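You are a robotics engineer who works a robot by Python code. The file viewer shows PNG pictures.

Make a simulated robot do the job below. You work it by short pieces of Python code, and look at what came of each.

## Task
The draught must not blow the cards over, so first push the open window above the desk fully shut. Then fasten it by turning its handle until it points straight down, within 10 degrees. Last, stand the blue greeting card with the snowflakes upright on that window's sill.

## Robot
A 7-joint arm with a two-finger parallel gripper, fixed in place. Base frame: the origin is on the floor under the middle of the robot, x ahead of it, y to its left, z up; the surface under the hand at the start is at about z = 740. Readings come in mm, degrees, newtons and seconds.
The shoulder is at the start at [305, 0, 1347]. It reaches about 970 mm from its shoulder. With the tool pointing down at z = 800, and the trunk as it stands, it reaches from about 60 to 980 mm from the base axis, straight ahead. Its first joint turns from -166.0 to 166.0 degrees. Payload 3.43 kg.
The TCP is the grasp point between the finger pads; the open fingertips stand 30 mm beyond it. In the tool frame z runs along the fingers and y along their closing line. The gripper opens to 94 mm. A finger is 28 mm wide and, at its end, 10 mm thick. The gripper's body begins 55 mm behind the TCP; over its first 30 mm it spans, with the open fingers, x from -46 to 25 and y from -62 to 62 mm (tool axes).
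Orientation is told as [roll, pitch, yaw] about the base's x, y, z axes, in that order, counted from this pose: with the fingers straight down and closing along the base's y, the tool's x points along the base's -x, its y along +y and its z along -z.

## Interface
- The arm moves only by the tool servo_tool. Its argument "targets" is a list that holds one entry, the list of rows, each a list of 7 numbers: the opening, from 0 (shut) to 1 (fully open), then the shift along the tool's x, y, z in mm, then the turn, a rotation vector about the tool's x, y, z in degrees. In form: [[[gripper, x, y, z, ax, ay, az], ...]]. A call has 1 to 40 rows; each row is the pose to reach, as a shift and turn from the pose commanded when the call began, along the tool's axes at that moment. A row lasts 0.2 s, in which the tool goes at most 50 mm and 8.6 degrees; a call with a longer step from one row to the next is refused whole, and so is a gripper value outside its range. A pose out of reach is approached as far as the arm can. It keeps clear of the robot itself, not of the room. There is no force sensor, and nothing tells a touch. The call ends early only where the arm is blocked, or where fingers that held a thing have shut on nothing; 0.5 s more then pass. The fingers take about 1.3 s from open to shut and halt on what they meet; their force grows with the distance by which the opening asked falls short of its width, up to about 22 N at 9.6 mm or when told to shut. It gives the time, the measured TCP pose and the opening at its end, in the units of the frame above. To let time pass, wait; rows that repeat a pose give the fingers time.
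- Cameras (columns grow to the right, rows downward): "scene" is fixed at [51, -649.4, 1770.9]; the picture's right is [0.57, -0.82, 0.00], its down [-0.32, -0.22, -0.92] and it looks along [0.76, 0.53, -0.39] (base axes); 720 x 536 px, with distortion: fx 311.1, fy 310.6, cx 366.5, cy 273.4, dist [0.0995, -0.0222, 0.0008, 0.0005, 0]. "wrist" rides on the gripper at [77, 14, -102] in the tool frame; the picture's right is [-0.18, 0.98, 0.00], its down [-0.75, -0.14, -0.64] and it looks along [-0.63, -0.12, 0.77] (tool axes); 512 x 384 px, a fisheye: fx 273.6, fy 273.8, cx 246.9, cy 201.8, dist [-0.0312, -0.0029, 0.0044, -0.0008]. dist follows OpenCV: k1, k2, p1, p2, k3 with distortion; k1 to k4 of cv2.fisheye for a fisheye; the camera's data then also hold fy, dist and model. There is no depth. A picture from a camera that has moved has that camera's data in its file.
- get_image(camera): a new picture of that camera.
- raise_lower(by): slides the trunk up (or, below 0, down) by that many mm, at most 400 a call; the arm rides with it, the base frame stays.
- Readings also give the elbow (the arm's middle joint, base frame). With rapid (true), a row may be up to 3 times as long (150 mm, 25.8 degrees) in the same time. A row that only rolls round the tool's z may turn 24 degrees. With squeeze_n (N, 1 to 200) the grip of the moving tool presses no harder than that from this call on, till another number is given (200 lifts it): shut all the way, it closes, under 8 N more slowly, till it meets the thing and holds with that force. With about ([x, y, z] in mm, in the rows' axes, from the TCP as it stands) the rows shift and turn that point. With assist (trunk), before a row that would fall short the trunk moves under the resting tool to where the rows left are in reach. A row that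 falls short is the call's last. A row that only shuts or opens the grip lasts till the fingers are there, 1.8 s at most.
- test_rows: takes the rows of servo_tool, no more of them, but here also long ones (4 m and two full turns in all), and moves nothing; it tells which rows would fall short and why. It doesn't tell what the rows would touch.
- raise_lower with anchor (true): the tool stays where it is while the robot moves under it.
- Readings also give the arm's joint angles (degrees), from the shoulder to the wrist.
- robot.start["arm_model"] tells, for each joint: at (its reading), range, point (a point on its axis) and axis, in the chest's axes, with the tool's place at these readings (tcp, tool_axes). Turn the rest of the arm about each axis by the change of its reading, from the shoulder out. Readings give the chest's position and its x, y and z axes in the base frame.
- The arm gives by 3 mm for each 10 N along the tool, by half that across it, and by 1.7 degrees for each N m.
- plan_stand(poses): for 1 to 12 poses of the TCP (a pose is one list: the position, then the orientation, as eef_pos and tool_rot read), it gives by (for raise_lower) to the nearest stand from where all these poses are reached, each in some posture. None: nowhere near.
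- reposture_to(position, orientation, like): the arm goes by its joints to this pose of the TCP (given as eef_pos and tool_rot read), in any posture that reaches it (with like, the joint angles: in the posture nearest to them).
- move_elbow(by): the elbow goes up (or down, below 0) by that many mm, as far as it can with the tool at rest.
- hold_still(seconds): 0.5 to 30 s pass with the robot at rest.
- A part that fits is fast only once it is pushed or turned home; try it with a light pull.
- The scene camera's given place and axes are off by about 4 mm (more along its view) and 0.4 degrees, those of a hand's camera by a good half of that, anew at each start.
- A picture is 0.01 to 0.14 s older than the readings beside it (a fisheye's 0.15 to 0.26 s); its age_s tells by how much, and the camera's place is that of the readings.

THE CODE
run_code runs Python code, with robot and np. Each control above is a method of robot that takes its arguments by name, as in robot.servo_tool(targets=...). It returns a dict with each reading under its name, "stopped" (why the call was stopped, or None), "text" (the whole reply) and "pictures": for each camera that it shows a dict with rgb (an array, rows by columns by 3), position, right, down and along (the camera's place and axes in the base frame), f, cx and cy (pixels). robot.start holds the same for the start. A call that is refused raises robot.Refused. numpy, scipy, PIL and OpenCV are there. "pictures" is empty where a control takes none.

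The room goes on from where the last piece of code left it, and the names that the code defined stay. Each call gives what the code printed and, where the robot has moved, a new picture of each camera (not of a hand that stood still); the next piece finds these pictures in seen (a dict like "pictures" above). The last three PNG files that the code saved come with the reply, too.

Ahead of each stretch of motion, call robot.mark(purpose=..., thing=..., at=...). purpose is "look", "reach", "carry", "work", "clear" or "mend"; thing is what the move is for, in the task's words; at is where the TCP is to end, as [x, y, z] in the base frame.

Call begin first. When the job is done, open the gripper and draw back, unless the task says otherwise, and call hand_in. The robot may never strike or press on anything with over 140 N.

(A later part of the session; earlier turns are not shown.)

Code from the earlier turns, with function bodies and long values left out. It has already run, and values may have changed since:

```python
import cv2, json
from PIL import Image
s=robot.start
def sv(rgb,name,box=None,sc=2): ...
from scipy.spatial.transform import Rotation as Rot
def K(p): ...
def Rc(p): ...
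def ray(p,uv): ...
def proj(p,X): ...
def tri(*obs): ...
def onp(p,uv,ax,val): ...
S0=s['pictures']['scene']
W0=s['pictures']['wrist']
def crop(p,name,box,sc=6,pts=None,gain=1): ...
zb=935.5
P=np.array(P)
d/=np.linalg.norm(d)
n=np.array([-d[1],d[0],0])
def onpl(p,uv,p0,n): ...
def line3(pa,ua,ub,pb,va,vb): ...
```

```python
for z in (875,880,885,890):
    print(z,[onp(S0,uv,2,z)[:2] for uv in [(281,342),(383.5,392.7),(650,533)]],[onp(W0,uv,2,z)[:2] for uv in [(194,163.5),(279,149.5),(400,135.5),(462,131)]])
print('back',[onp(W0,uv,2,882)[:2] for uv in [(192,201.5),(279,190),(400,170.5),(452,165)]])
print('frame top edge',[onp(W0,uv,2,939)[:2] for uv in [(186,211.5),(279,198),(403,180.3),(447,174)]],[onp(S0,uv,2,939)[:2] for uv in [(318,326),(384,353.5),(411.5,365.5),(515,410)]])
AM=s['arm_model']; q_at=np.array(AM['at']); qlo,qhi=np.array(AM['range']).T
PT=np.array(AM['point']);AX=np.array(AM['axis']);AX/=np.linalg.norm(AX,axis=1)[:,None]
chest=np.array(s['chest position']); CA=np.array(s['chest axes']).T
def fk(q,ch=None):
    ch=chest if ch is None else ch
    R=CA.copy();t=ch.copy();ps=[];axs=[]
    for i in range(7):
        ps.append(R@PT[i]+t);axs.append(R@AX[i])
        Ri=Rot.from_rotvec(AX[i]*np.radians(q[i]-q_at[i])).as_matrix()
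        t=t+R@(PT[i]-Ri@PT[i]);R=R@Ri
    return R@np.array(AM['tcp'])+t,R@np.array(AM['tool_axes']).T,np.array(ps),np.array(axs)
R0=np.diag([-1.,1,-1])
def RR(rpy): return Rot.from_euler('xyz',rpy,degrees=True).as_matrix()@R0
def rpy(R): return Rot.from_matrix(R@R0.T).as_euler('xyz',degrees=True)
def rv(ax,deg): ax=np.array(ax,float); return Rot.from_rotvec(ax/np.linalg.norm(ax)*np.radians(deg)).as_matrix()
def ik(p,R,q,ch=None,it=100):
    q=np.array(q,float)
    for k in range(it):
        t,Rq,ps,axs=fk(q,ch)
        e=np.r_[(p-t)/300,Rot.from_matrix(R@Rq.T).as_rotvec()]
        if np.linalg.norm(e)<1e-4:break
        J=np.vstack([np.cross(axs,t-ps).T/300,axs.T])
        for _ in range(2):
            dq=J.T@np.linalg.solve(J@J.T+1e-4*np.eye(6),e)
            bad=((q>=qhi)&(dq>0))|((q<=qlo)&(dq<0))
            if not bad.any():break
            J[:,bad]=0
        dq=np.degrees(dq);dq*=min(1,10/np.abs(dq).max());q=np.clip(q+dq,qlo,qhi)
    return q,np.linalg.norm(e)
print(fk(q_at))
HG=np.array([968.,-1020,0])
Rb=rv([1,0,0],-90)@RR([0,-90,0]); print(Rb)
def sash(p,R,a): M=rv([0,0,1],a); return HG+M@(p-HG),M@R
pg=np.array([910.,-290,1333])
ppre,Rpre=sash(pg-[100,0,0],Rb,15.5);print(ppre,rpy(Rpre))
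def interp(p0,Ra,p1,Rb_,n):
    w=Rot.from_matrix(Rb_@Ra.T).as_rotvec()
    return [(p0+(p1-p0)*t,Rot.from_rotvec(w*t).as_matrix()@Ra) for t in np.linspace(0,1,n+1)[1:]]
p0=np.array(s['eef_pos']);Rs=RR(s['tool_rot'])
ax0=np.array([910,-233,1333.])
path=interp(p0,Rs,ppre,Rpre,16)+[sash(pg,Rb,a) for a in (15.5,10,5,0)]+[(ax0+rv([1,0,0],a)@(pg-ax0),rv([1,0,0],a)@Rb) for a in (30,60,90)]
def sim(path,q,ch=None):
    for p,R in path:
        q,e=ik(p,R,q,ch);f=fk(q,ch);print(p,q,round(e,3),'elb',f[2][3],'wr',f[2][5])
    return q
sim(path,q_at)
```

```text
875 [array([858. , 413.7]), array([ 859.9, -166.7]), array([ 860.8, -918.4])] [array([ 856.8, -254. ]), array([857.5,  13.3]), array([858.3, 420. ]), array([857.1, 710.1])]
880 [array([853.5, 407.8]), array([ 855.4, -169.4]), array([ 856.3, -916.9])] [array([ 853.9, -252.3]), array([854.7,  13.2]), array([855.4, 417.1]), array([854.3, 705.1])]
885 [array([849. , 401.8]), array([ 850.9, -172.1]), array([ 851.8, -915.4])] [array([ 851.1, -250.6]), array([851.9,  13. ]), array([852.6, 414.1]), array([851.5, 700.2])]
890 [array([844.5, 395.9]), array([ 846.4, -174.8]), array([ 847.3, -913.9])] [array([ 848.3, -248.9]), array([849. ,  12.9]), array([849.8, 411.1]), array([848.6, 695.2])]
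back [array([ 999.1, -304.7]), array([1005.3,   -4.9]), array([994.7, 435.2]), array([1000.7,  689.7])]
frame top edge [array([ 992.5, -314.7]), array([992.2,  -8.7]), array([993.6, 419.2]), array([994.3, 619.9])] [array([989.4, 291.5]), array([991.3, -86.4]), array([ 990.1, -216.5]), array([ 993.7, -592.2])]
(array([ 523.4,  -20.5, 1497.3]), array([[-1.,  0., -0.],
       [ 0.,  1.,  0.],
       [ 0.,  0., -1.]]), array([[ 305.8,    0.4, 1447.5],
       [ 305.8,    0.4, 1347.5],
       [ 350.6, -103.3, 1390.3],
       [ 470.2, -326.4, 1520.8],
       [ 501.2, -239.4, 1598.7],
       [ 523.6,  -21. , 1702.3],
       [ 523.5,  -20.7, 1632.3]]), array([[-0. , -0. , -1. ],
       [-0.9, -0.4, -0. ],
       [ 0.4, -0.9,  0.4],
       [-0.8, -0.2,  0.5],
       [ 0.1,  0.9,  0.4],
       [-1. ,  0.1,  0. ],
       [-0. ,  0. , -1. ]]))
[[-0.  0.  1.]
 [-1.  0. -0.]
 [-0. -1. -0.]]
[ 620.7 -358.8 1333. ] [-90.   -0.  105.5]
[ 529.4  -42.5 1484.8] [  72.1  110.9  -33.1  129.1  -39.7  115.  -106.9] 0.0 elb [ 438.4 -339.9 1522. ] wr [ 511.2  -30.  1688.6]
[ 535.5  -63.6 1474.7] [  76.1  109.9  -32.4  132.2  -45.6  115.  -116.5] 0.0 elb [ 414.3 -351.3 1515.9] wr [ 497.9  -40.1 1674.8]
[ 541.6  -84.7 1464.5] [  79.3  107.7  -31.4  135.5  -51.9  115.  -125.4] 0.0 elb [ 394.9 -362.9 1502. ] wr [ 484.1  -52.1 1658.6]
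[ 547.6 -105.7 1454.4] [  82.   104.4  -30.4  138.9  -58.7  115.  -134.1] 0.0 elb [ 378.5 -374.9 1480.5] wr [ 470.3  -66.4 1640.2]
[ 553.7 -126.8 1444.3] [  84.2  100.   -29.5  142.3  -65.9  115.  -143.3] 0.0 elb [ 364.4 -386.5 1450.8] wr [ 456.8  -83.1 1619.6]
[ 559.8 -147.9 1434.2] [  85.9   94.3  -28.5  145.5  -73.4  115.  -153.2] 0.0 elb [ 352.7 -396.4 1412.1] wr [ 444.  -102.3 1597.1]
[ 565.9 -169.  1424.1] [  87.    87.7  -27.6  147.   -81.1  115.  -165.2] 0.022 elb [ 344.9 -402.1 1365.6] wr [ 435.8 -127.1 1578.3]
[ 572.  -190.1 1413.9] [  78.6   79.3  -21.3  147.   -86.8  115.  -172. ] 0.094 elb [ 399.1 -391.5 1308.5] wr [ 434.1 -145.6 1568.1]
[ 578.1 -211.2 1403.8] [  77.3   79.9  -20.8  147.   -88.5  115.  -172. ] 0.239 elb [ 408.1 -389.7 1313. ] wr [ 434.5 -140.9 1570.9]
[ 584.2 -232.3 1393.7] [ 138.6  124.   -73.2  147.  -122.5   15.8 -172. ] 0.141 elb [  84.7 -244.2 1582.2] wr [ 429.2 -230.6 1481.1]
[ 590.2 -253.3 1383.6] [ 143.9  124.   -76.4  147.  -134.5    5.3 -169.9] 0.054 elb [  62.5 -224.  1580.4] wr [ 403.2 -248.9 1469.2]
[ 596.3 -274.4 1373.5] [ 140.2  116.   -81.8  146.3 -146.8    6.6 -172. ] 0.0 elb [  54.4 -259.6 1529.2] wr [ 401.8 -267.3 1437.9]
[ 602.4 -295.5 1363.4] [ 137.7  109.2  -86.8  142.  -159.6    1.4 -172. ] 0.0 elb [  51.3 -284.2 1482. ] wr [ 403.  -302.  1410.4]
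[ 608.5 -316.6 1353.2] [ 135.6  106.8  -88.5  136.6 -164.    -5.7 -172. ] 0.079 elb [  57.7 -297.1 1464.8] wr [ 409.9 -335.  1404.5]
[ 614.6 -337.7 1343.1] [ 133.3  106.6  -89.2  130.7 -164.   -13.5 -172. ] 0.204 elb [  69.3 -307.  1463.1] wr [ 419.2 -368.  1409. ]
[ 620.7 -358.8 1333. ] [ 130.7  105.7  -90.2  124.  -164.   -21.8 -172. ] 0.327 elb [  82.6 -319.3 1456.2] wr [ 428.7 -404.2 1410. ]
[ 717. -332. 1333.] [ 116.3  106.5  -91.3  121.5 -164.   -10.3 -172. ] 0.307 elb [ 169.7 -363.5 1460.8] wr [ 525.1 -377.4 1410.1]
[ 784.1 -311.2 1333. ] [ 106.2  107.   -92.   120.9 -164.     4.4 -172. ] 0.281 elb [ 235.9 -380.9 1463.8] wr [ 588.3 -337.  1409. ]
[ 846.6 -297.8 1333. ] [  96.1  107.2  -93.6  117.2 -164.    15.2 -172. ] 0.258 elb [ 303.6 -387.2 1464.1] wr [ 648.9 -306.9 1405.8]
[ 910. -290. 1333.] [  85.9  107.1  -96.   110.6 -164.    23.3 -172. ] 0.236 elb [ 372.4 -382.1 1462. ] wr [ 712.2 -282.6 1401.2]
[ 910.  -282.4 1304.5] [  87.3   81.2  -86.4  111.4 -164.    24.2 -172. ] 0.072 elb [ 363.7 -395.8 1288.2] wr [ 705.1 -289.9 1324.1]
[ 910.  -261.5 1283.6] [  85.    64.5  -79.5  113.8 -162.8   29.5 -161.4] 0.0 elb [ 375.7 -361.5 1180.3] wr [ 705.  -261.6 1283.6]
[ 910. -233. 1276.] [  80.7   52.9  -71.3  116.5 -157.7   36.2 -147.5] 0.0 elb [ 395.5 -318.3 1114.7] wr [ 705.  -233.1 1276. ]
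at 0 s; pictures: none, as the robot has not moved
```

```python
Ra=rv([1,0,0],180)@Rb
ppre,Rpre=sash(pg-[100,0,0],Ra,15.5);print(ppre,rpy(Rpre))
path=interp(p0,Rs,ppre,Rpre,16)+[sash(pg,Ra,a) for a in (15.5,10,5,0)]+[(ax0+rv([1,0,0],a)@(pg-ax0),rv([1,0,0],a)@Ra) for a in (30,60,90)]
qe=sim(path,q_at)
pe,Re=path[-1]
for yaw in (-60,120):
    print('card yaw',yaw)
    pa=[(pe-[60,0,0],Re)]+interp(pe-[60,0,0],Re,np.array([690,-139,930.]),RR([0,0,yaw]),10)+[(np.array([690,-139,850.]),RR([0,0,yaw]))]+interp(np.array([690,-139,1020.]),RR([0,0,yaw]),np.array([912,-330,990.]),RR([0,0,yaw-30]),3)
    sim(pa,qe)
def rows(path,g,p0,Rs):
    gs=g if np.ndim(g) else [g]*len(path)
    return [[float(gg),*map(float,Rs.T@(p-p0)),*map(float,Rot.from_matrix(Rs.T@R).as_rotvec(degrees=True))] for (p,R),gg in zip(path,gs)]
print(robot.test_rows(targets=[rows(path,.5,p0,Rs)])['text'])
print('board',[onp(S0,uv,2,z) for z in (1500,1550,1600,1650) for uv in [(136,234),(299,286)]])
```

```text
[ 620.7 -358.8 1333. ] [ 90.    0.  -74.5]
[ 529.4  -42.5 1484.8] [ 70.  105.3 -31.  128.  -38.  114.  -95.6] 0.0 elb [ 454.3 -349.7 1486.2] wr [ 516.4  -59.4 1688.7]
[ 535.5  -63.6 1474.7] [ 73.1 100.  -29.2 129.5 -41.7 113.1 -95.8] 0.0 elb [ 437.7 -367.9 1451.2] wr [ 508.1  -96.  1675.2]
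[ 541.6  -84.7 1464.5] [ 75.8  94.6 -27.6 130.7 -45.5 112.2 -96.3] 0.0 elb [ 420.9 -381.8 1414.3] wr [ 499.2 -131.3 1659.6]
[ 547.6 -105.7 1454.4] [ 78.3  89.1 -26.2 131.7 -49.3 111.4 -97.1] 0.0 elb [ 404.6 -391.1 1376.1] wr [ 489.9 -165.  1642. ]
[ 553.7 -126.8 1444.3] [ 80.4  83.5 -25.  132.3 -53.2 110.6 -98.2] 0.0 elb [ 389.2 -395.5 1337.1] wr [ 480.4 -197.1 1622.4]
[ 559.8 -147.9 1434.2] [ 82.3  77.9 -23.9 132.7 -57.1 109.6 -99.5] 0.0 elb [ 375.1 -395.3 1298.1] wr [ 470.9 -227.3 1600.9]
[ 565.9 -169.  1424.1] [  83.9   72.4  -23.   132.8  -61.   108.5 -101. ] 0.0 elb [ 362.7 -390.6 1259.9] wr [ 461.6 -255.6 1577.8]
[ 572.  -190.1 1413.9] [  85.3   67.   -22.   132.7  -64.8  107.1 -102.8] 0.0 elb [ 352.2 -382.  1223.3] wr [ 452.8 -281.7 1553.3]
[ 578.1 -211.2 1403.8] [  86.3   61.7  -21.1  132.2  -68.5  105.5 -104.6] 0.0 elb [ 343.8 -370.  1188.7] wr [ 444.7 -305.7 1527.5]
[ 584.2 -232.3 1393.7] [  87.1   56.7  -20.2  131.6  -72.   103.5 -106.4] 0.0 elb [ 337.4 -355.2 1156.7] wr [ 437.5 -327.5 1500.7]
[ 590.2 -253.3 1383.6] [  87.6   51.9  -19.3  130.7  -75.2  101.1 -108.2] 0.0 elb [ 333.  -338.4 1127.7] wr [ 431.4 -347.1 1473.1]
[ 596.3 -274.4 1373.5] [  87.8   47.3  -18.4  129.6  -78.3   98.3 -109.9] 0.0 elb [ 330.3 -320.2 1101.7] wr [ 426.6 -364.5 1445. ]
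[ 602.4 -295.5 1363.4] [  87.8   43.1  -17.4  128.3  -81.    95.1 -111.5] 0.0 elb [ 329.2 -301.5 1078.9] wr [ 423.3 -379.7 1416.7]
[ 608.5 -316.6 1353.2] [  87.5   39.2  -16.3  126.8  -83.4   91.5 -112.9] 0.0 elb [ 329.4 -282.6 1059.1] wr [ 421.5 -392.9 1388.4]
[ 614.6 -337.7 1343.1] [  86.9   35.7  -15.3  125.2  -85.5   87.4 -114. ] 0.0 elb [ 330.6 -264.1 1042.2] wr [ 421.4 -404.1 1360.4]
[ 620.7 -358.8 1333. ] [  86.    32.5  -14.3  123.5  -87.3   82.8 -115. ] 0.0 elb [ 332.5 -246.6 1028. ] wr [ 423.1 -413.6 1332.9]
[ 717. -332. 1333.] [  77.1   34.2  -19.5  121.3  -97.9   74.4 -113.7] 0.0 elb [ 375.9 -246.9 1034.8] wr [ 519.5 -386.9 1332.9]
[ 784.1 -311.2 1333. ] [  70.4   34.9  -23.2  121.  -112.1   67.  -108.4] 0.0 elb [ 407.7 -239.5 1037.8] wr [ 582.2 -346.8 1332.9]
[ 846.6 -297.8 1333. ] [  63.6   37.   -25.6  117.6 -125.1   60.8 -103. ] 0.0 elb [ 441.  -234.4 1046.7] wr [ 642.4 -315.8 1332.9]
[ 910. -290. 1333.] [  56.5   40.   -26.6  111.5 -137.4   55.3  -97.4] 0.0 elb [ 478.  -228.3 1061.4] wr [ 705.  -290.1 1332.9]
[ 910.  -282.4 1304.5] [  50.8   34.9  -19.9  112.  -138.1   55.9  -73.2] 0.0 elb [ 480.8 -193.4 1038.2] wr [ 705.  -282.4 1304.4]
[ 910.  -261.5 1283.6] [  44.2   30.7  -13.7  113.8 -140.5   56.5  -46.3] 0.0 elb [ 483.  -159.  1020.3] wr [ 705.  -261.6 1283.5]
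[ 910. -233. 1276.] [  36.8   27.9   -7.9  116.5 -144.2   57.7  -16.8] 0.0 elb [ 487.5 -128.7 1009.6] wr [ 705.  -233.1 1275.9]
card yaw -60
[ 850. -233. 1276.] [  40.3   23.    -6.7  125.7 -141.1   63.   -17. ] 0.0 elb [ 456.  -120.8  991.7] wr [ 645.  -233.1 1275.9]
[ 834.  -223.6 1241.4] [  45.3   21.7   -8.7  124.9 -130.3   70.7  -31.5] 0.0 elb [ 439.7 -126.7  987.3] wr [ 632.4 -254.3 1262.4]
[ 818.  -214.2 1206.8] [  49.1   21.2  -10.4  123.5 -123.6   79.7  -43.8] 0.0 elb [ 430.  -132.2  985.8] wr [ 626.4 -270.8 1252.8]
[ 802.  -204.8 1172.2] [  51.9   21.2  -12.5  122.  -120.4   89.   -54.5] 0.0 elb [ 424.5 -137.1  985.8] wr [ 626.5 -281.1 1245.7]
[ 786.  -195.4 1137.6] [  53.9   21.3  -15.1  120.7 -120.1   97.9  -64.3] 0.0 elb [ 421.2 -140.4  986. ] wr [ 631.7 -284.  1239.3]
[ 770. -186. 1103.] [  55.3   21.3  -18.5  119.7 -122.3  105.9  -73.7] 0.0 elb [ 418.7 -141.1  985.5] wr [ 640.7 -278.8 1232.2]
[ 754.  -176.6 1068.4] [  56.5   20.8  -22.6  119.1 -127.   112.9  -83.4] 0.0 elb [ 415.8 -138.5  983.6] wr [ 652.1 -265.2 1222.6]
[ 738.  -167.2 1033.8] [  67.8   22.1  -40.3  118.9 -130.   115.   -89.9] 0.0 elb [ 397.1 -156.2  985.6] wr [ 664.4 -243.5 1209.2]
[ 722.  -157.8  999.2] [  78.4   25.7  -59.4  118.8 -132.9  114.9  -94.5] 0.0 elb [ 377.5 -181.7  993.2] wr [ 675.8 -214.5 1190.7]
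[ 706.  -148.4  964.6] [  83.9   29.9  -74.5  118.6 -137.   114.7  -98.4] 0.0 elb [ 365.5 -204.4 1003.5] wr [ 684.8 -179.2 1166.2]
[ 690. -139.  930.] [  85.6   33.3  -86.3  117.9 -142.8  115.  -102.2] 0.0 elb [ 362.  -219.5 1012.3] wr [ 690.  -139.1 1135. ]
[ 690. -139.  850.] [  91.3   29.6  -94.6  109.7 -149.3  104.8 -107.4] 0.0 elb [ 340.3 -197.   995.8] wr [ 690.  -139.1 1055. ]
[ 764.  -202.7 1010. ] [  71.8   48.2  -71.4  106.5 -129.   114.7  -91.3] 0.0 elb [ 437.1 -281.3 1088.1] wr [ 764.  -202.7 1215. ]
[ 838.  -266.3 1000. ] [  63.4   54.2  -65.4   85.5 -129.6  106.9  -92.1] 0.0 elb [ 488.1 -284.5 1125.2] wr [ 837.9 -266.4 1205. ]
[ 912. -330.  990.] [  51.9   62.6  -60.2   56.4 -129.2   96.5  -95.2] 0.0 elb [ 558.5 -267.3 1179.2] wr [ 911.9 -330.1 1195. ]
card yaw 120
[ 850. -233. 1276.] [  40.3   23.    -6.7  125.7 -141.1   63.   -17. ] 0.0 elb [ 456.  -120.8  991.7] wr [ 645.  -233.1 1275.9]
[ 834.  -223.6 1241.4] [  38.7   20.    -7.   129.9 -150.3   70.5   -8.1] 0.0 elb [ 444.5 -104.7  982.1] wr [ 631.7 -208.2 1270.8]
[ 818.  -214.2 1206.8] [  37.1   17.6   -7.6  132.9 -158.1   78.4   -0.7] 0.0 elb [435.4 -91.2 975.2] wr [ 623.7 -186.2 1266. ]
[ 802.  -204.8 1172.2] [  45.7   16.4  -19.7  134.6 -164.    85.4    8.8] 0.0 elb [419.5 -97.3 971.5] wr [ 620.9 -167.5 1260.7]
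[ 786.  -195.4 1137.6] [  78.2   25.4  -61.2  135.2 -163.9   89.5   30.7] 0.0 elb [ 378.2 -178.7  991.8] wr [ 622.7 -152.5 1253.8]
[ 770. -186. 1103.] [  81.2   27.7  -68.1  134.7 -163.9   96.7   39.9] 0.0 elb [ 372.3 -192.   997.6] wr [ 628.5 -141.1 1244.4]
[ 754.  -176.6 1068.4] [  80.5   26.6  -69.3  133.1 -164.   104.1   44.9] 0.0 elb [ 373.4 -183.5  993.3] wr [ 637.7 -133.7 1231.6]
[ 738.  -167.2 1033.8] [  79.5   24.6  -69.4  130.6 -163.7  110.5   49.1] 0.0 elb [ 374.5 -170.3  987. ] wr [ 649.3 -130.  1214.8]
[ 722.  -157.8  999.2] [  80.7   24.8  -72.5  127.2 -160.6  114.9   55.9] 0.0 elb [ 371.5 -171.1  986.8] wr [ 662.6 -129.8 1193.4]
[ 706.  -148.4  964.6] [  84.6   31.1  -82.   123.  -150.3  115.    69.5] 0.0 elb [ 364.3 -207.9 1005.4] wr [ 676.4 -133.  1166.9]
[ 690. -139.  930.] [  85.6   33.8  -86.7  117.9 -142.3  114.6   78.2] 0.0 elb [ 361.9 -222.1 1014.1] wr [ 689.9 -139.1 1135. ]
[ 690. -139.  850.] [  91.2   30.2  -94.9  109.7 -148.8  104.6   73.1] 0.0 elb [ 340.5 -200.   997.5] wr [ 689.9 -139.1 1055. ]
[ 764.  -202.7 1010. ] [  71.8   48.1  -71.3  106.5 -129.   114.7   88.6] 0.0 elb [ 437.1 -281.  1087.9] wr [ 763.9 -202.7 1215. ]
[ 838.  -266.3 1000. ] [  63.4   54.2  -65.4   85.5 -129.6  106.9   87.8] 0.0 elb [ 488.1 -284.3 1125. ] wr [ 837.9 -266.4 1205. ]
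[ 912. -330.  990.] [  51.9   62.6  -60.1   56.4 -129.2   96.5   84.7] 0.0 elb [ 558.5 -267.2 1179.1] wr [ 911.9 -330.  1195. ]
every row is in reach
board [array([ 432.9,  461.1, 1500. ]), array([ 445.1, -208.4, 1500. ]), array([ 362.4,  256.1, 1550. ]), array([ 372.3, -289.8, 1550. ]), array([ 291.9,   51.1, 1600. ]), array([ 299.6, -371.2, 1600. ]), array([ 221.4, -153.8, 1650. ]), array([ 226.9, -452.6, 1650. ])]
at 0 s; pictures: scene, wrist
```

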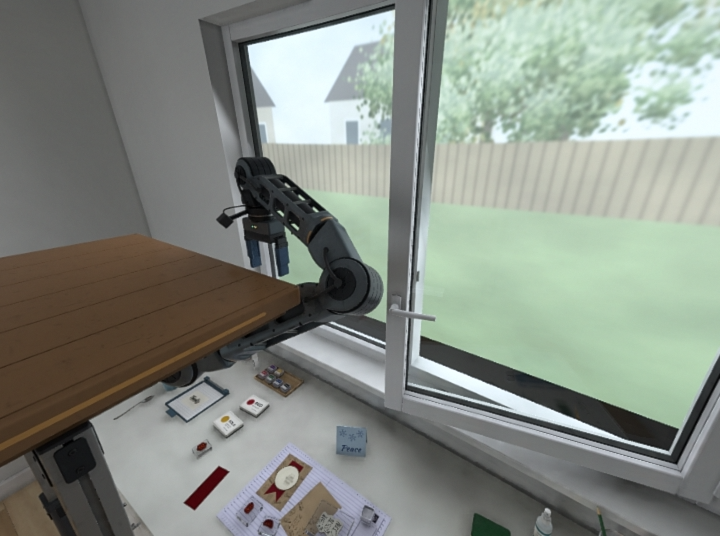

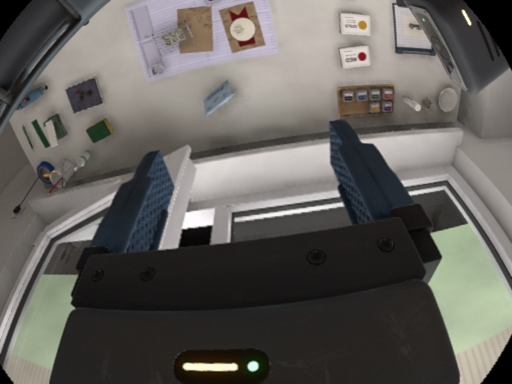

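```python
cmd={'p':p0.copy(),'R':Rs.copy(),'g':1.0}
def sample(fn,vmax=40,wmax=7.5,ramp=2):
    ts=np.linspace(0,1,401);ps=[fn(t) for t in ts]
    c=[0]
    for (a,A),(b,B) in zip(ps[:-1],ps[1:]):
        c.append(c[-1]+max(np.linalg.norm(b-a)/vmax,np.degrees(Rot.from_matrix(A.T@B).magnitude())/wmax,1e-9))
    L=c[-1]
    for n in range(1,200):
        w=np.array([min(1,(i+1)/(ramp+1),(n-i)/(ramp+1)) for i in range(n)])
        if w.sum()>=L:break
    u=np.cumsum(w)/w.sum()*L
    return [fn(t) for t in np.interp(u,c,ts)]
def slerp(A,B,t): return Rot.from_rotvec(Rot.from_matrix(B@A.T).as_rotvec()*t).as_matrix()@A
def go(path,g=None,**kw):
    global last
    g=cmd['g'] if g is None else g
    r=robot.servo_tool(targets=[rows(path,g,cmd['p'],cmd['R'])],**kw);last=r
    cmd['p'],cmd['R']=np.array(path[-1][0],float),path[-1][1];cmd['g']=g[-1] if np.ndim(g) else g
    print(r['text']);print('stopped',r['stopped'],'n',len(path),'cmd',cmd['p'],'err',np.array(r['eef_pos'])-cmd['p'],Rot.from_matrix(RR(r['tool_rot'])@cmd['R'].T).as_rotvec(degrees=True))
    return r
ppre,Rpre=sash(pg-[70,0,0],Ra,15.5)
path=sample(lambda t:(p0+(ppre-p0)*t+np.array([25,-15,0])*np.sin(np.pi*t),slerp(Rs,Rpre,t)))
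sim(path,q_at)
print(robot.test_rows(targets=[rows(path,.5,p0,Rs)])['text'])
robot.mark(purpose='reach',thing='window handle',at=list(map(float,ppre)))
r=go(path,list(np.linspace(1,.55,len(path))))
```

```text
[ 527.8  -29.8 1491.3] [ 67.8 108.5 -32.6 126.7 -36.  114.9 -95.9] 0.0 elb [ 465.6 -335.8 1506.5] wr [ 523.6  -36.2 1696.2]
[ 536.9  -46.5 1484.1] [ 69.9 104.6 -31.6 127.4 -39.3 114.5 -96.4] 0.0 elb [ 456.3 -350.8 1481.2] wr [ 523.   -64.5 1687.8]
[ 550.3  -71.4 1473.3] [ 72.6  98.7 -30.3 128.1 -44.4 114.  -97.3] 0.0 elb [ 442.  -368.9 1441.7] wr [ 521.  -105.8 1673.3]
[ 563.2  -96.1 1462.5] [ 75.   92.8 -29.2 128.6 -49.4 113.3 -98.6] 0.0 elb [ 427.7 -381.8 1401.2] wr [ 517.9 -145.4 1656.3]
[ 575.6 -120.4 1451.7] [  77.1   87.   -28.3  128.8  -54.4  112.3 -100.2] 0.0 elb [ 413.7 -389.5 1360.6] wr [ 513.7 -182.8 1636.9]
[ 587.  -144.2 1440.9] [  79.    81.2  -27.4  128.9  -59.2  111.1 -101.9] 0.0 elb [ 400.5 -392.2 1320.5] wr [ 508.5 -217.7 1615.4]
[ 597.6 -167.4 1430.1] [  80.6   75.6  -26.6  128.7  -63.8  109.5 -103.7] 0.0 elb [ 388.3 -390.3 1281.5] wr [ 502.4 -249.9 1591.9]
[ 607.1 -190.  1419.3] [  82.    70.2  -25.7  128.5  -68.1  107.6 -105.5] 0.0 elb [ 377.3 -384.3 1244.1] wr [ 495.8 -279.2 1566.6]
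[ 615.5 -212.  1408.6] [  83.1   64.9  -24.9  128.1  -72.1  105.3 -107.2] 0.0 elb [ 367.7 -374.7 1208.5] wr [ 488.7 -305.5 1539.7]
[ 622.8 -233.3 1397.8] [  84.    59.7  -24.   127.7  -75.8  102.6 -108.7] 0.0 elb [ 359.6 -361.8 1175.1] wr [ 481.4 -328.5 1511.5]
[ 629.1 -254.  1387. ] [  84.7   54.7  -23.   127.1  -79.    99.6 -110.1] 0.0 elb [ 353.1 -346.3 1144.1] wr [ 474.2 -348.5 1482.4]
[ 634.5 -274.1 1376.2] [  85.2   49.9  -21.9  126.6  -81.9   96.3 -111.4] 0.0 elb [ 348.2 -328.7 1115.7] wr [ 467.5 -365.3 1452.6]
[ 639.  -293.7 1365.4] [  85.4   45.3  -20.8  125.9  -84.5   92.7 -112.4] 0.0 elb [ 344.7 -309.4 1089.9] wr [ 461.6 -379.2 1422.4]
[ 642.9 -312.9 1354.6] [  85.3   40.9  -19.6  125.1  -86.7   88.7 -113.3] 0.0 elb [ 342.6 -289.  1067. ] wr [ 456.9 -390.4 1392.2]
[ 646.4 -331.9 1343.8] [  85.    36.8  -18.4  124.3  -88.7   84.4 -114.1] 0.0 elb [ 341.6 -268.3 1046.9] wr [ 453.5 -399.1 1362.2]
[ 648.5 -344.5 1336.6] [  84.7   34.2  -17.6  123.6  -89.8   81.3 -114.4] 0.0 elb [ 341.5 -254.5 1035.1] wr [ 452.3 -403.6 1342.6]
[ 649.6 -350.8 1333. ] [  84.5   32.9  -17.2  123.2  -90.3   79.7 -114.6] 0.0 elb [ 341.5 -247.7 1029.7] wr [ 452.  -405.6 1332.9]
every row is in reach
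time_s: 4.8
eef_pos: [650.0, -350.0, 1334.9]
tool_rot: [89.8, -0.1, -74.7]
grip_width: 52.0
joint angles: [103.2, 39.7, -40.7, 123.9, -84.5, 65.7, -114.2]
elbow: [266.4, -280.6, 1054.7]
joints allow a turn about the tool's z of: [290.0, -50.0]
trunk travel left (down, up): [-462.0, 28.0]
chest position: [307.3, -0.5, 1345.8]
chest axes: [[1.0, 0.0, -0.0011], [0.0, 1.0, 0.0007], [0.0011, -0.0007, 1.0]]
stopped None n 17 cmd [ 649.6 -350.8 1333. ] err [0.4 0.8 1.9] [-0.1  0.2 -0.2]
at 5 s; pictures: scene, wrist
```

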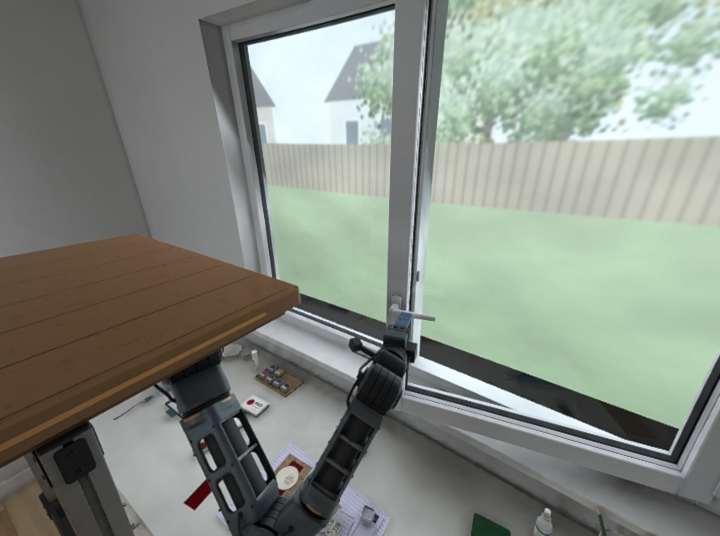

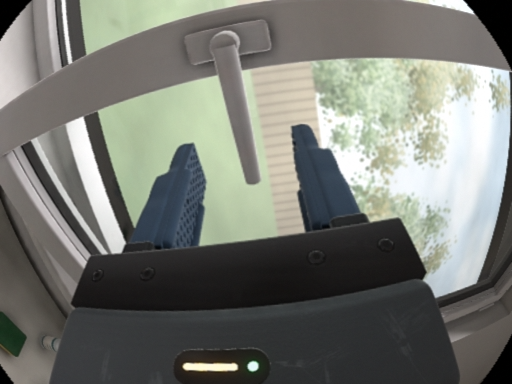

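```python
S1,W1=seen['scene'],seen['wrist']
crop(W1,'a.png',(170,10,290,100),9,gain=1.3)
crop(W1,'b.png',(200,100,300,200),9)
crop(S0,'c.png',(380,285,445,330),17,gain=1.6)
```

```text
at 5 s; pictures: a.png, b.png, c.png
```

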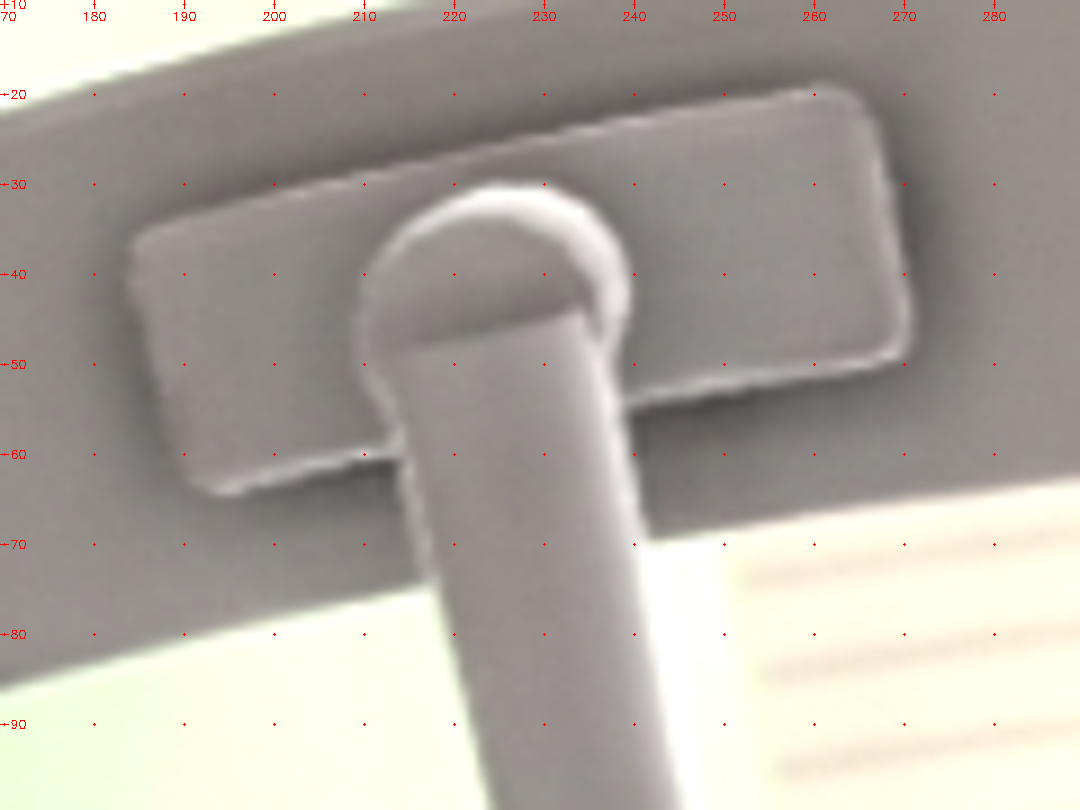

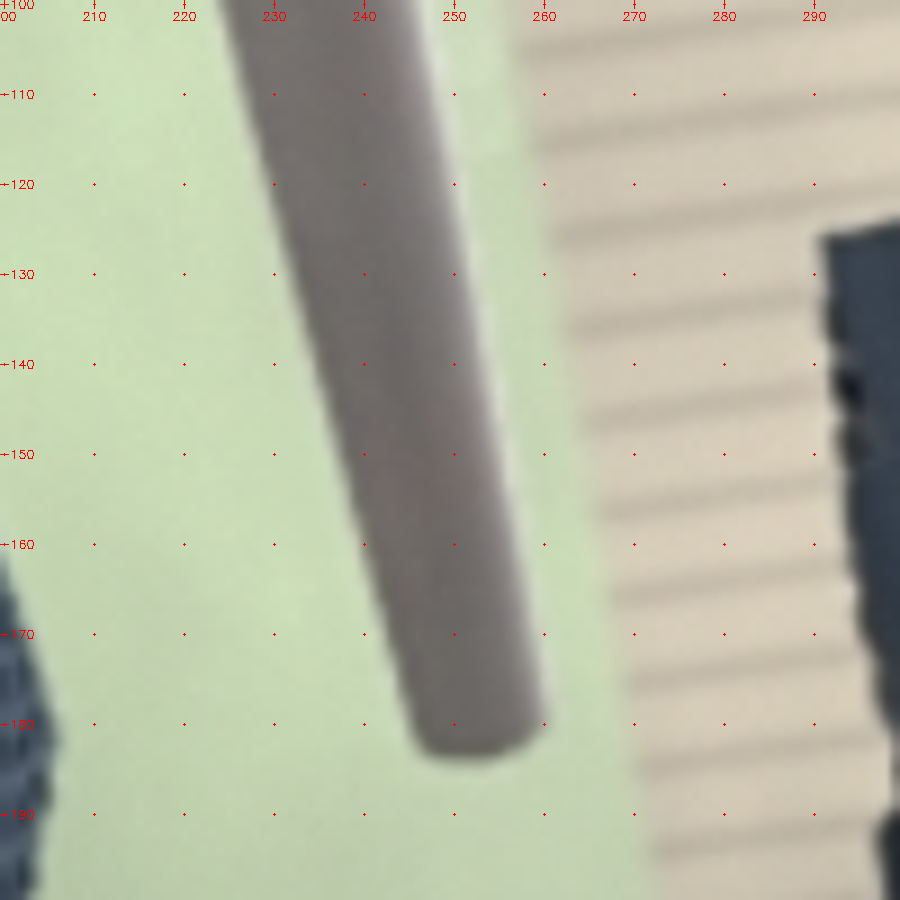

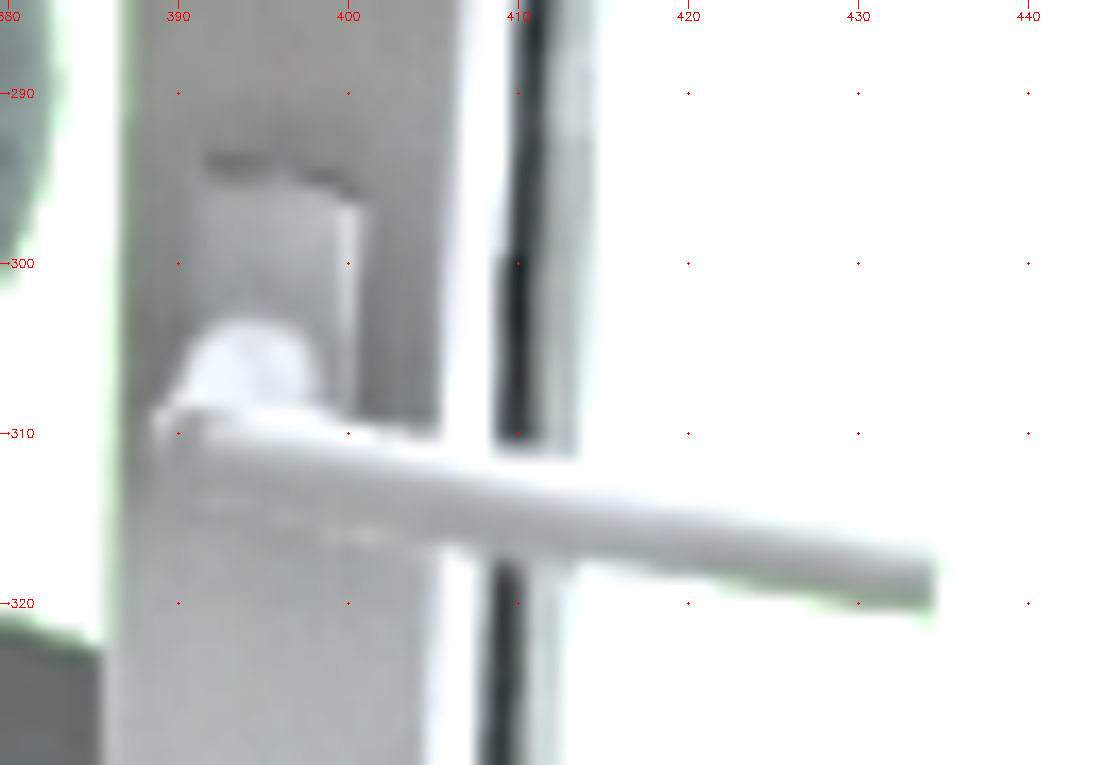

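```python
def cl(X): return HG+rv([0,0,1],-15.5)@(X-HG)
for nm,a,b in [('lever end front',(434.5,319),(252.5,183.7)),('plate top right',(400.3,296.3),(271,48.7)),('plate top left',(391.3,294.3),(266,18.5)),('plate bot right',(399.5,316.5),(191.5,65)),('neck front',(391.8,311.3),(223.3,45.7))]:
    X,e=tri((S0,a),(W1,b));print(nm,X,e,cl(X))
for nm,uv,off in [('plate c',(227.5,41),8),('pl',(184,35.5),8),('pl',(266,18.5),8),('pl',(271,48.7),8),('pl',(191.5,65),8),('neck',(223.3,45.7),50),('neck',(223.3,45.7),40),('edge',(170,22),0),('edge',(212,10),0),('inner',(170,86.5),0),('inner',(289,63),0),('lv',(226.7,110),45),('lv',(247.7,110),45),('lv',(245,179),45),('lv',(260,178),45)]:
    print(nm,cl(onpl(W1,uv,P[0]+n*off,n)))
crop(W1,'a.png',(0,0,512,384),3,pts=[P[0]+[0,0,z] for z in range(0,900,50)]+[P[1]+[0,0,z] for z in range(0,900,50)])
```

```text
lever end front [ 750.4 -385.6 1330.7] [1.2, 1.2] [ 927.8 -350.5 1330.7]
plate top right [ 758.5 -275.5 1364. ] [0.3, 0.3] [ 965.1 -246.6 1364. ]
plate top left [ 753.4 -249.2 1364.6] [0.7, 0.7] [ 967.2 -219.9 1364.6]
plate bot right [ 757.8 -276.3 1297.9] [0.5, 0.5] [ 964.2 -247.1 1297.9]
neck front [ 720.3 -271.6 1331.1] [1.0, 1.0] [ 929.3 -232.7 1331.1]
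plate c [ 964.4 -234.  1330.9]
pl [ 964.4 -220.5 1297.8]
pl [ 964.4 -220.4 1364.2]
pl [ 964.4 -246.7 1363.8]
pl [ 964.4 -247.5 1297.5]
neck [ 922.4 -232.7 1331.2]
neck [ 932.4 -233.8 1330.2]
edge [ 972.5 -205.2 1287.3]
edge [ 972.5 -204.6 1323.5]
inner [ 972.4 -263.2 1271.5]
inner [ 972.4 -262.8 1377.4]
lv [ 927.4 -281.2 1322.8]
lv [ 927.4 -284.2 1337.9]
lv [ 927.4 -345.  1324.3]
lv [ 927.4 -346.3 1337. ]
at 5 s; pictures: a.png
```

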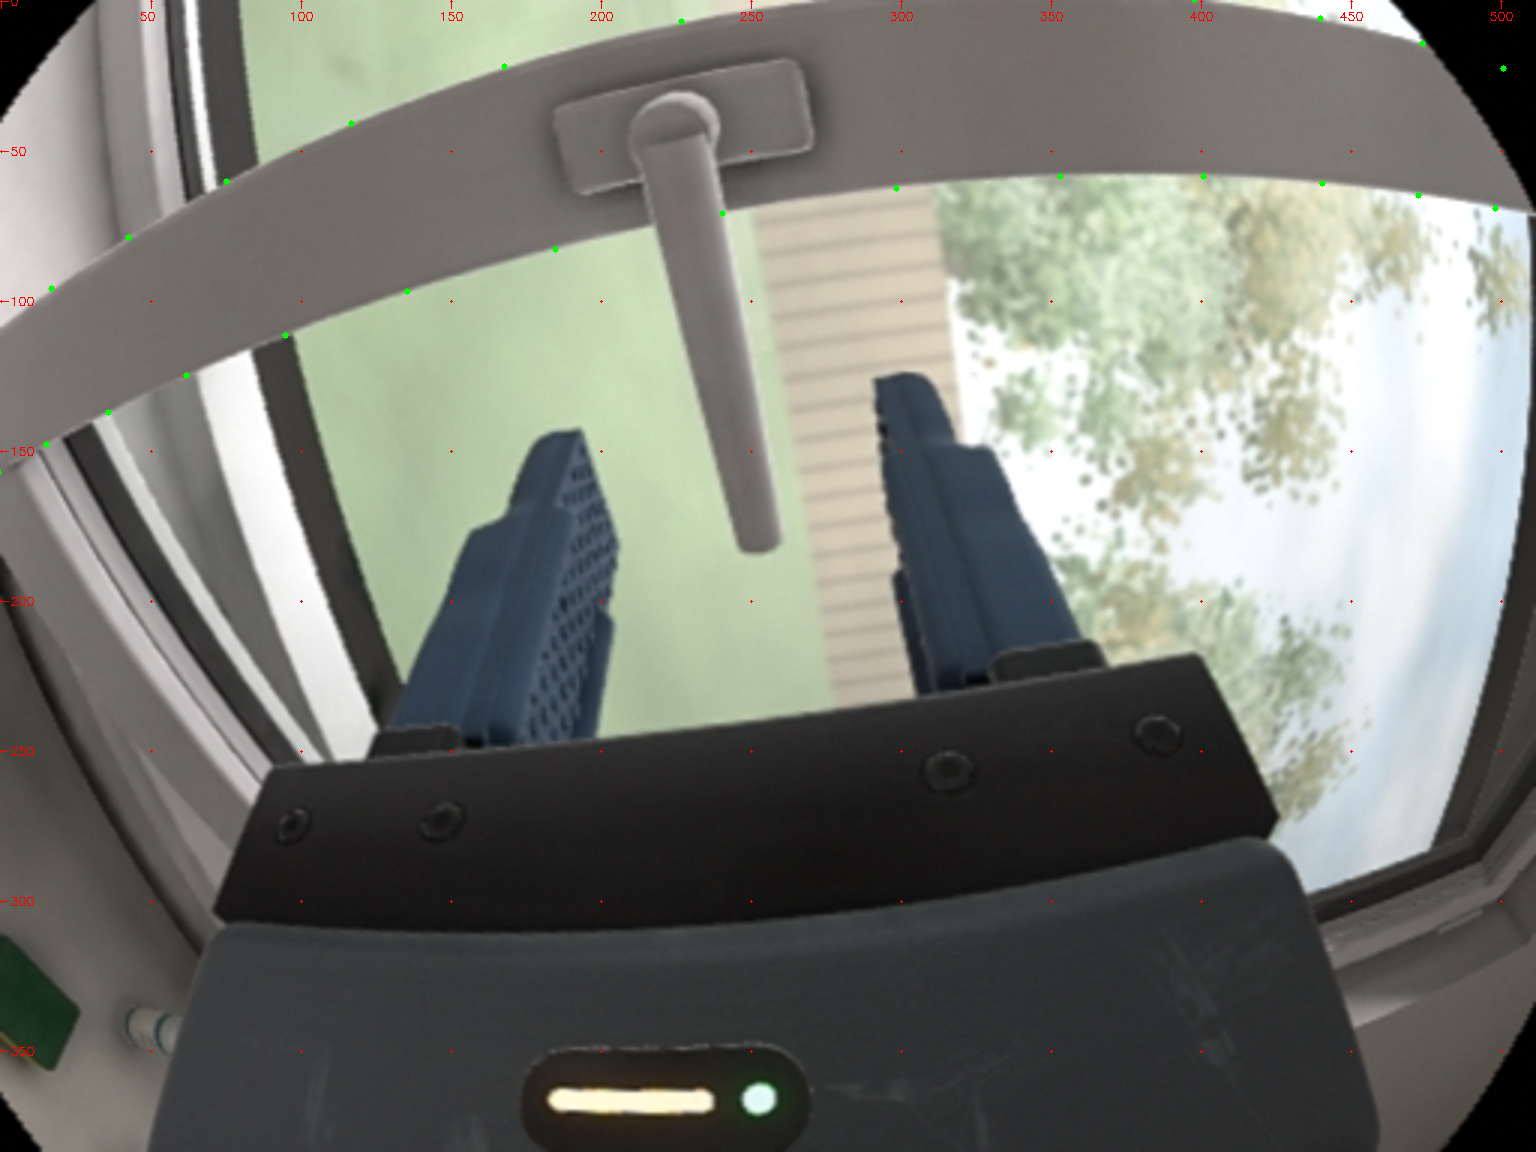

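```python
pg=np.array([924.,-301.5,1330])
p1,R1=sash(pg,Ra,15.5)
pa=cmd['p'].copy()
path=sample(lambda t:(pa+(p1-pa)*t,R1),vmax=28,ramp=1)
robot.mark(purpose='reach',thing='window handle',at=list(map(float,p1)))
r=go(path+[path[-1]],list(np.linspace(.55,.4,len(path)))+[0])
```

```text
time_s: 6.9
eef_pos: [735.3, -338.6, 1328.0]
tool_rot: [89.7, -0.1, -74.3]
grip_width: 16.5
joint angles: [94.3, 42.6, -44.4, 118.8, -92.1, 58.2, -113.4]
elbow: [309.9, -294.6, 1069.3]
joints allow a turn about the tool's z of: [280.0, -60.0]
trunk travel left (down, up): [-462.0, 28.0]
chest position: [306.6, -1.7, 1345.5]
chest axes: [[1.0, 0.0, -0.0016], [0.0, 1.0, 0.001], [0.0016, -0.001, 1.0]]
stopped None n 6 cmd [ 733.6 -339.4 1330. ] err [ 1.7  0.8 -2. ] [-0.2  0.3  0.2]
at 7 s; pictures: scene, wrist
```

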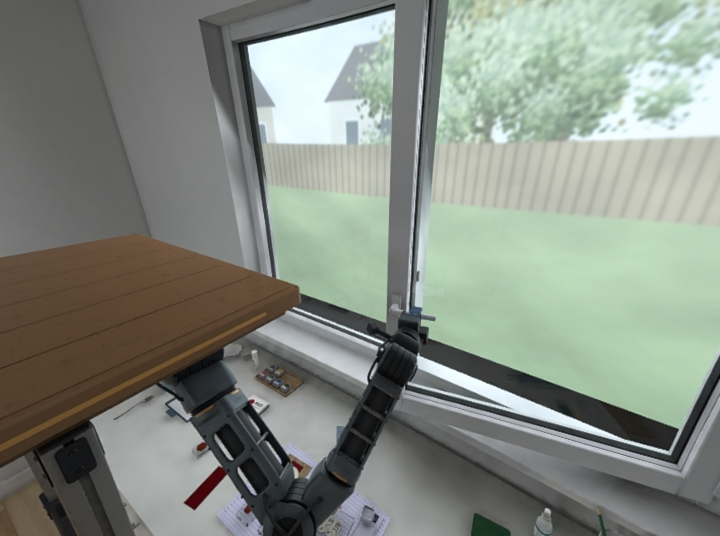

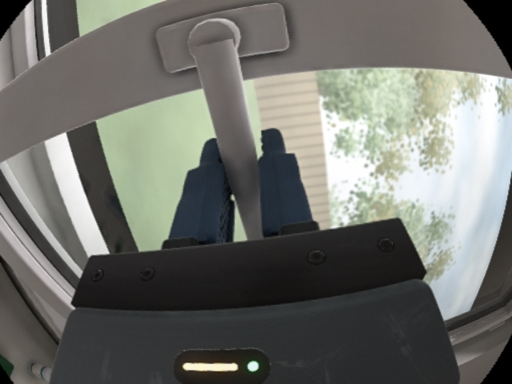

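```python
S2,W2=seen['scene'],seen['wrist']
pg=np.array([924.,-301.5,1331])
angs=[14.8,13.4,11.4,9.3,7.2,5.2,3.5,2.2,1.2,.6,.2,-.1]
path=[sash(pg,Ra,a) for a in angs]
robot.mark(purpose='work',thing='open window',at=list(map(float,path[-1][0])))
r=go(path,0)
```

```text
time_s: 9.6
eef_pos: [919.2, -300.1, 1328.6]
tool_rot: [89.6, 0.0, -89.7]
grip_width: 16.5
joint angles: [69.5, 47.7, -45.3, 108.8, -135.8, 45.6, -87.2]
elbow: [439.4, -286.1, 1096.8]
joints allow a turn about the tool's z of: [330.0, -140.0]
trunk travel left (down, up): [-462.0, 28.0]
chest position: [306.1, -1.6, 1345.5]
chest axes: [[1.0, -0.0001, -0.0013], [0.0001, 1.0, 0.0006], [0.0013, -0.0006, 1.0]]
stopped None n 12 cmd [ 925.3 -301.4 1331. ] err [-6.1  1.3 -2.4] [-0.   0.4  0.4]
at 10 s; pictures: scene, wrist
```

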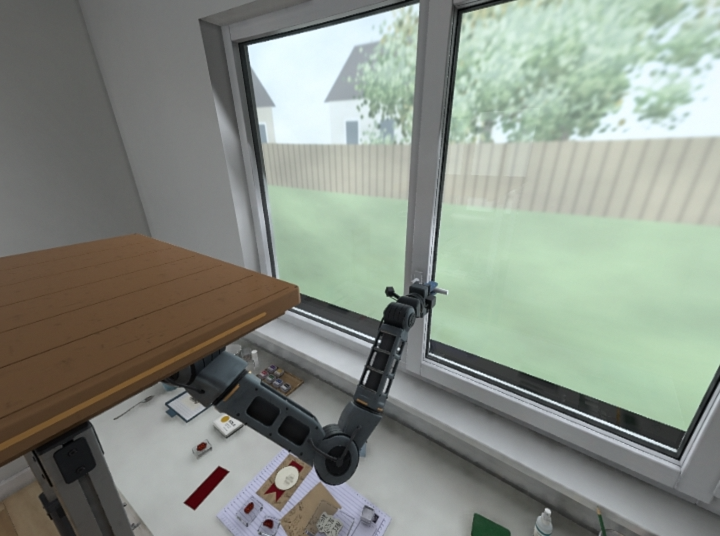

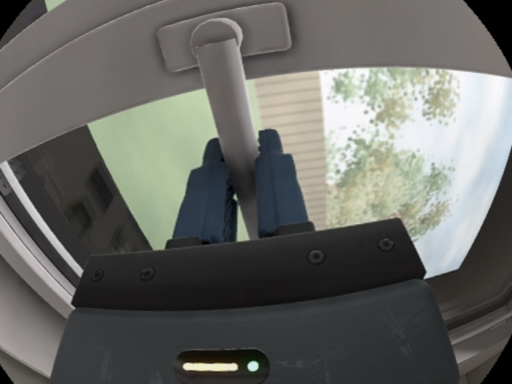

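```python
S3,W3=seen['scene'],seen['wrist']
crop(S3,'a.png',(400,335,480,405),14,gain=1.3)
crop(W3,'b.png',(0,0,320,180),4,gain=1.4)
crop(W2,'c.png',(0,0,320,180),4,gain=1.4)
```

```text
at 10 s; pictures: a.png, b.png, c.png
```

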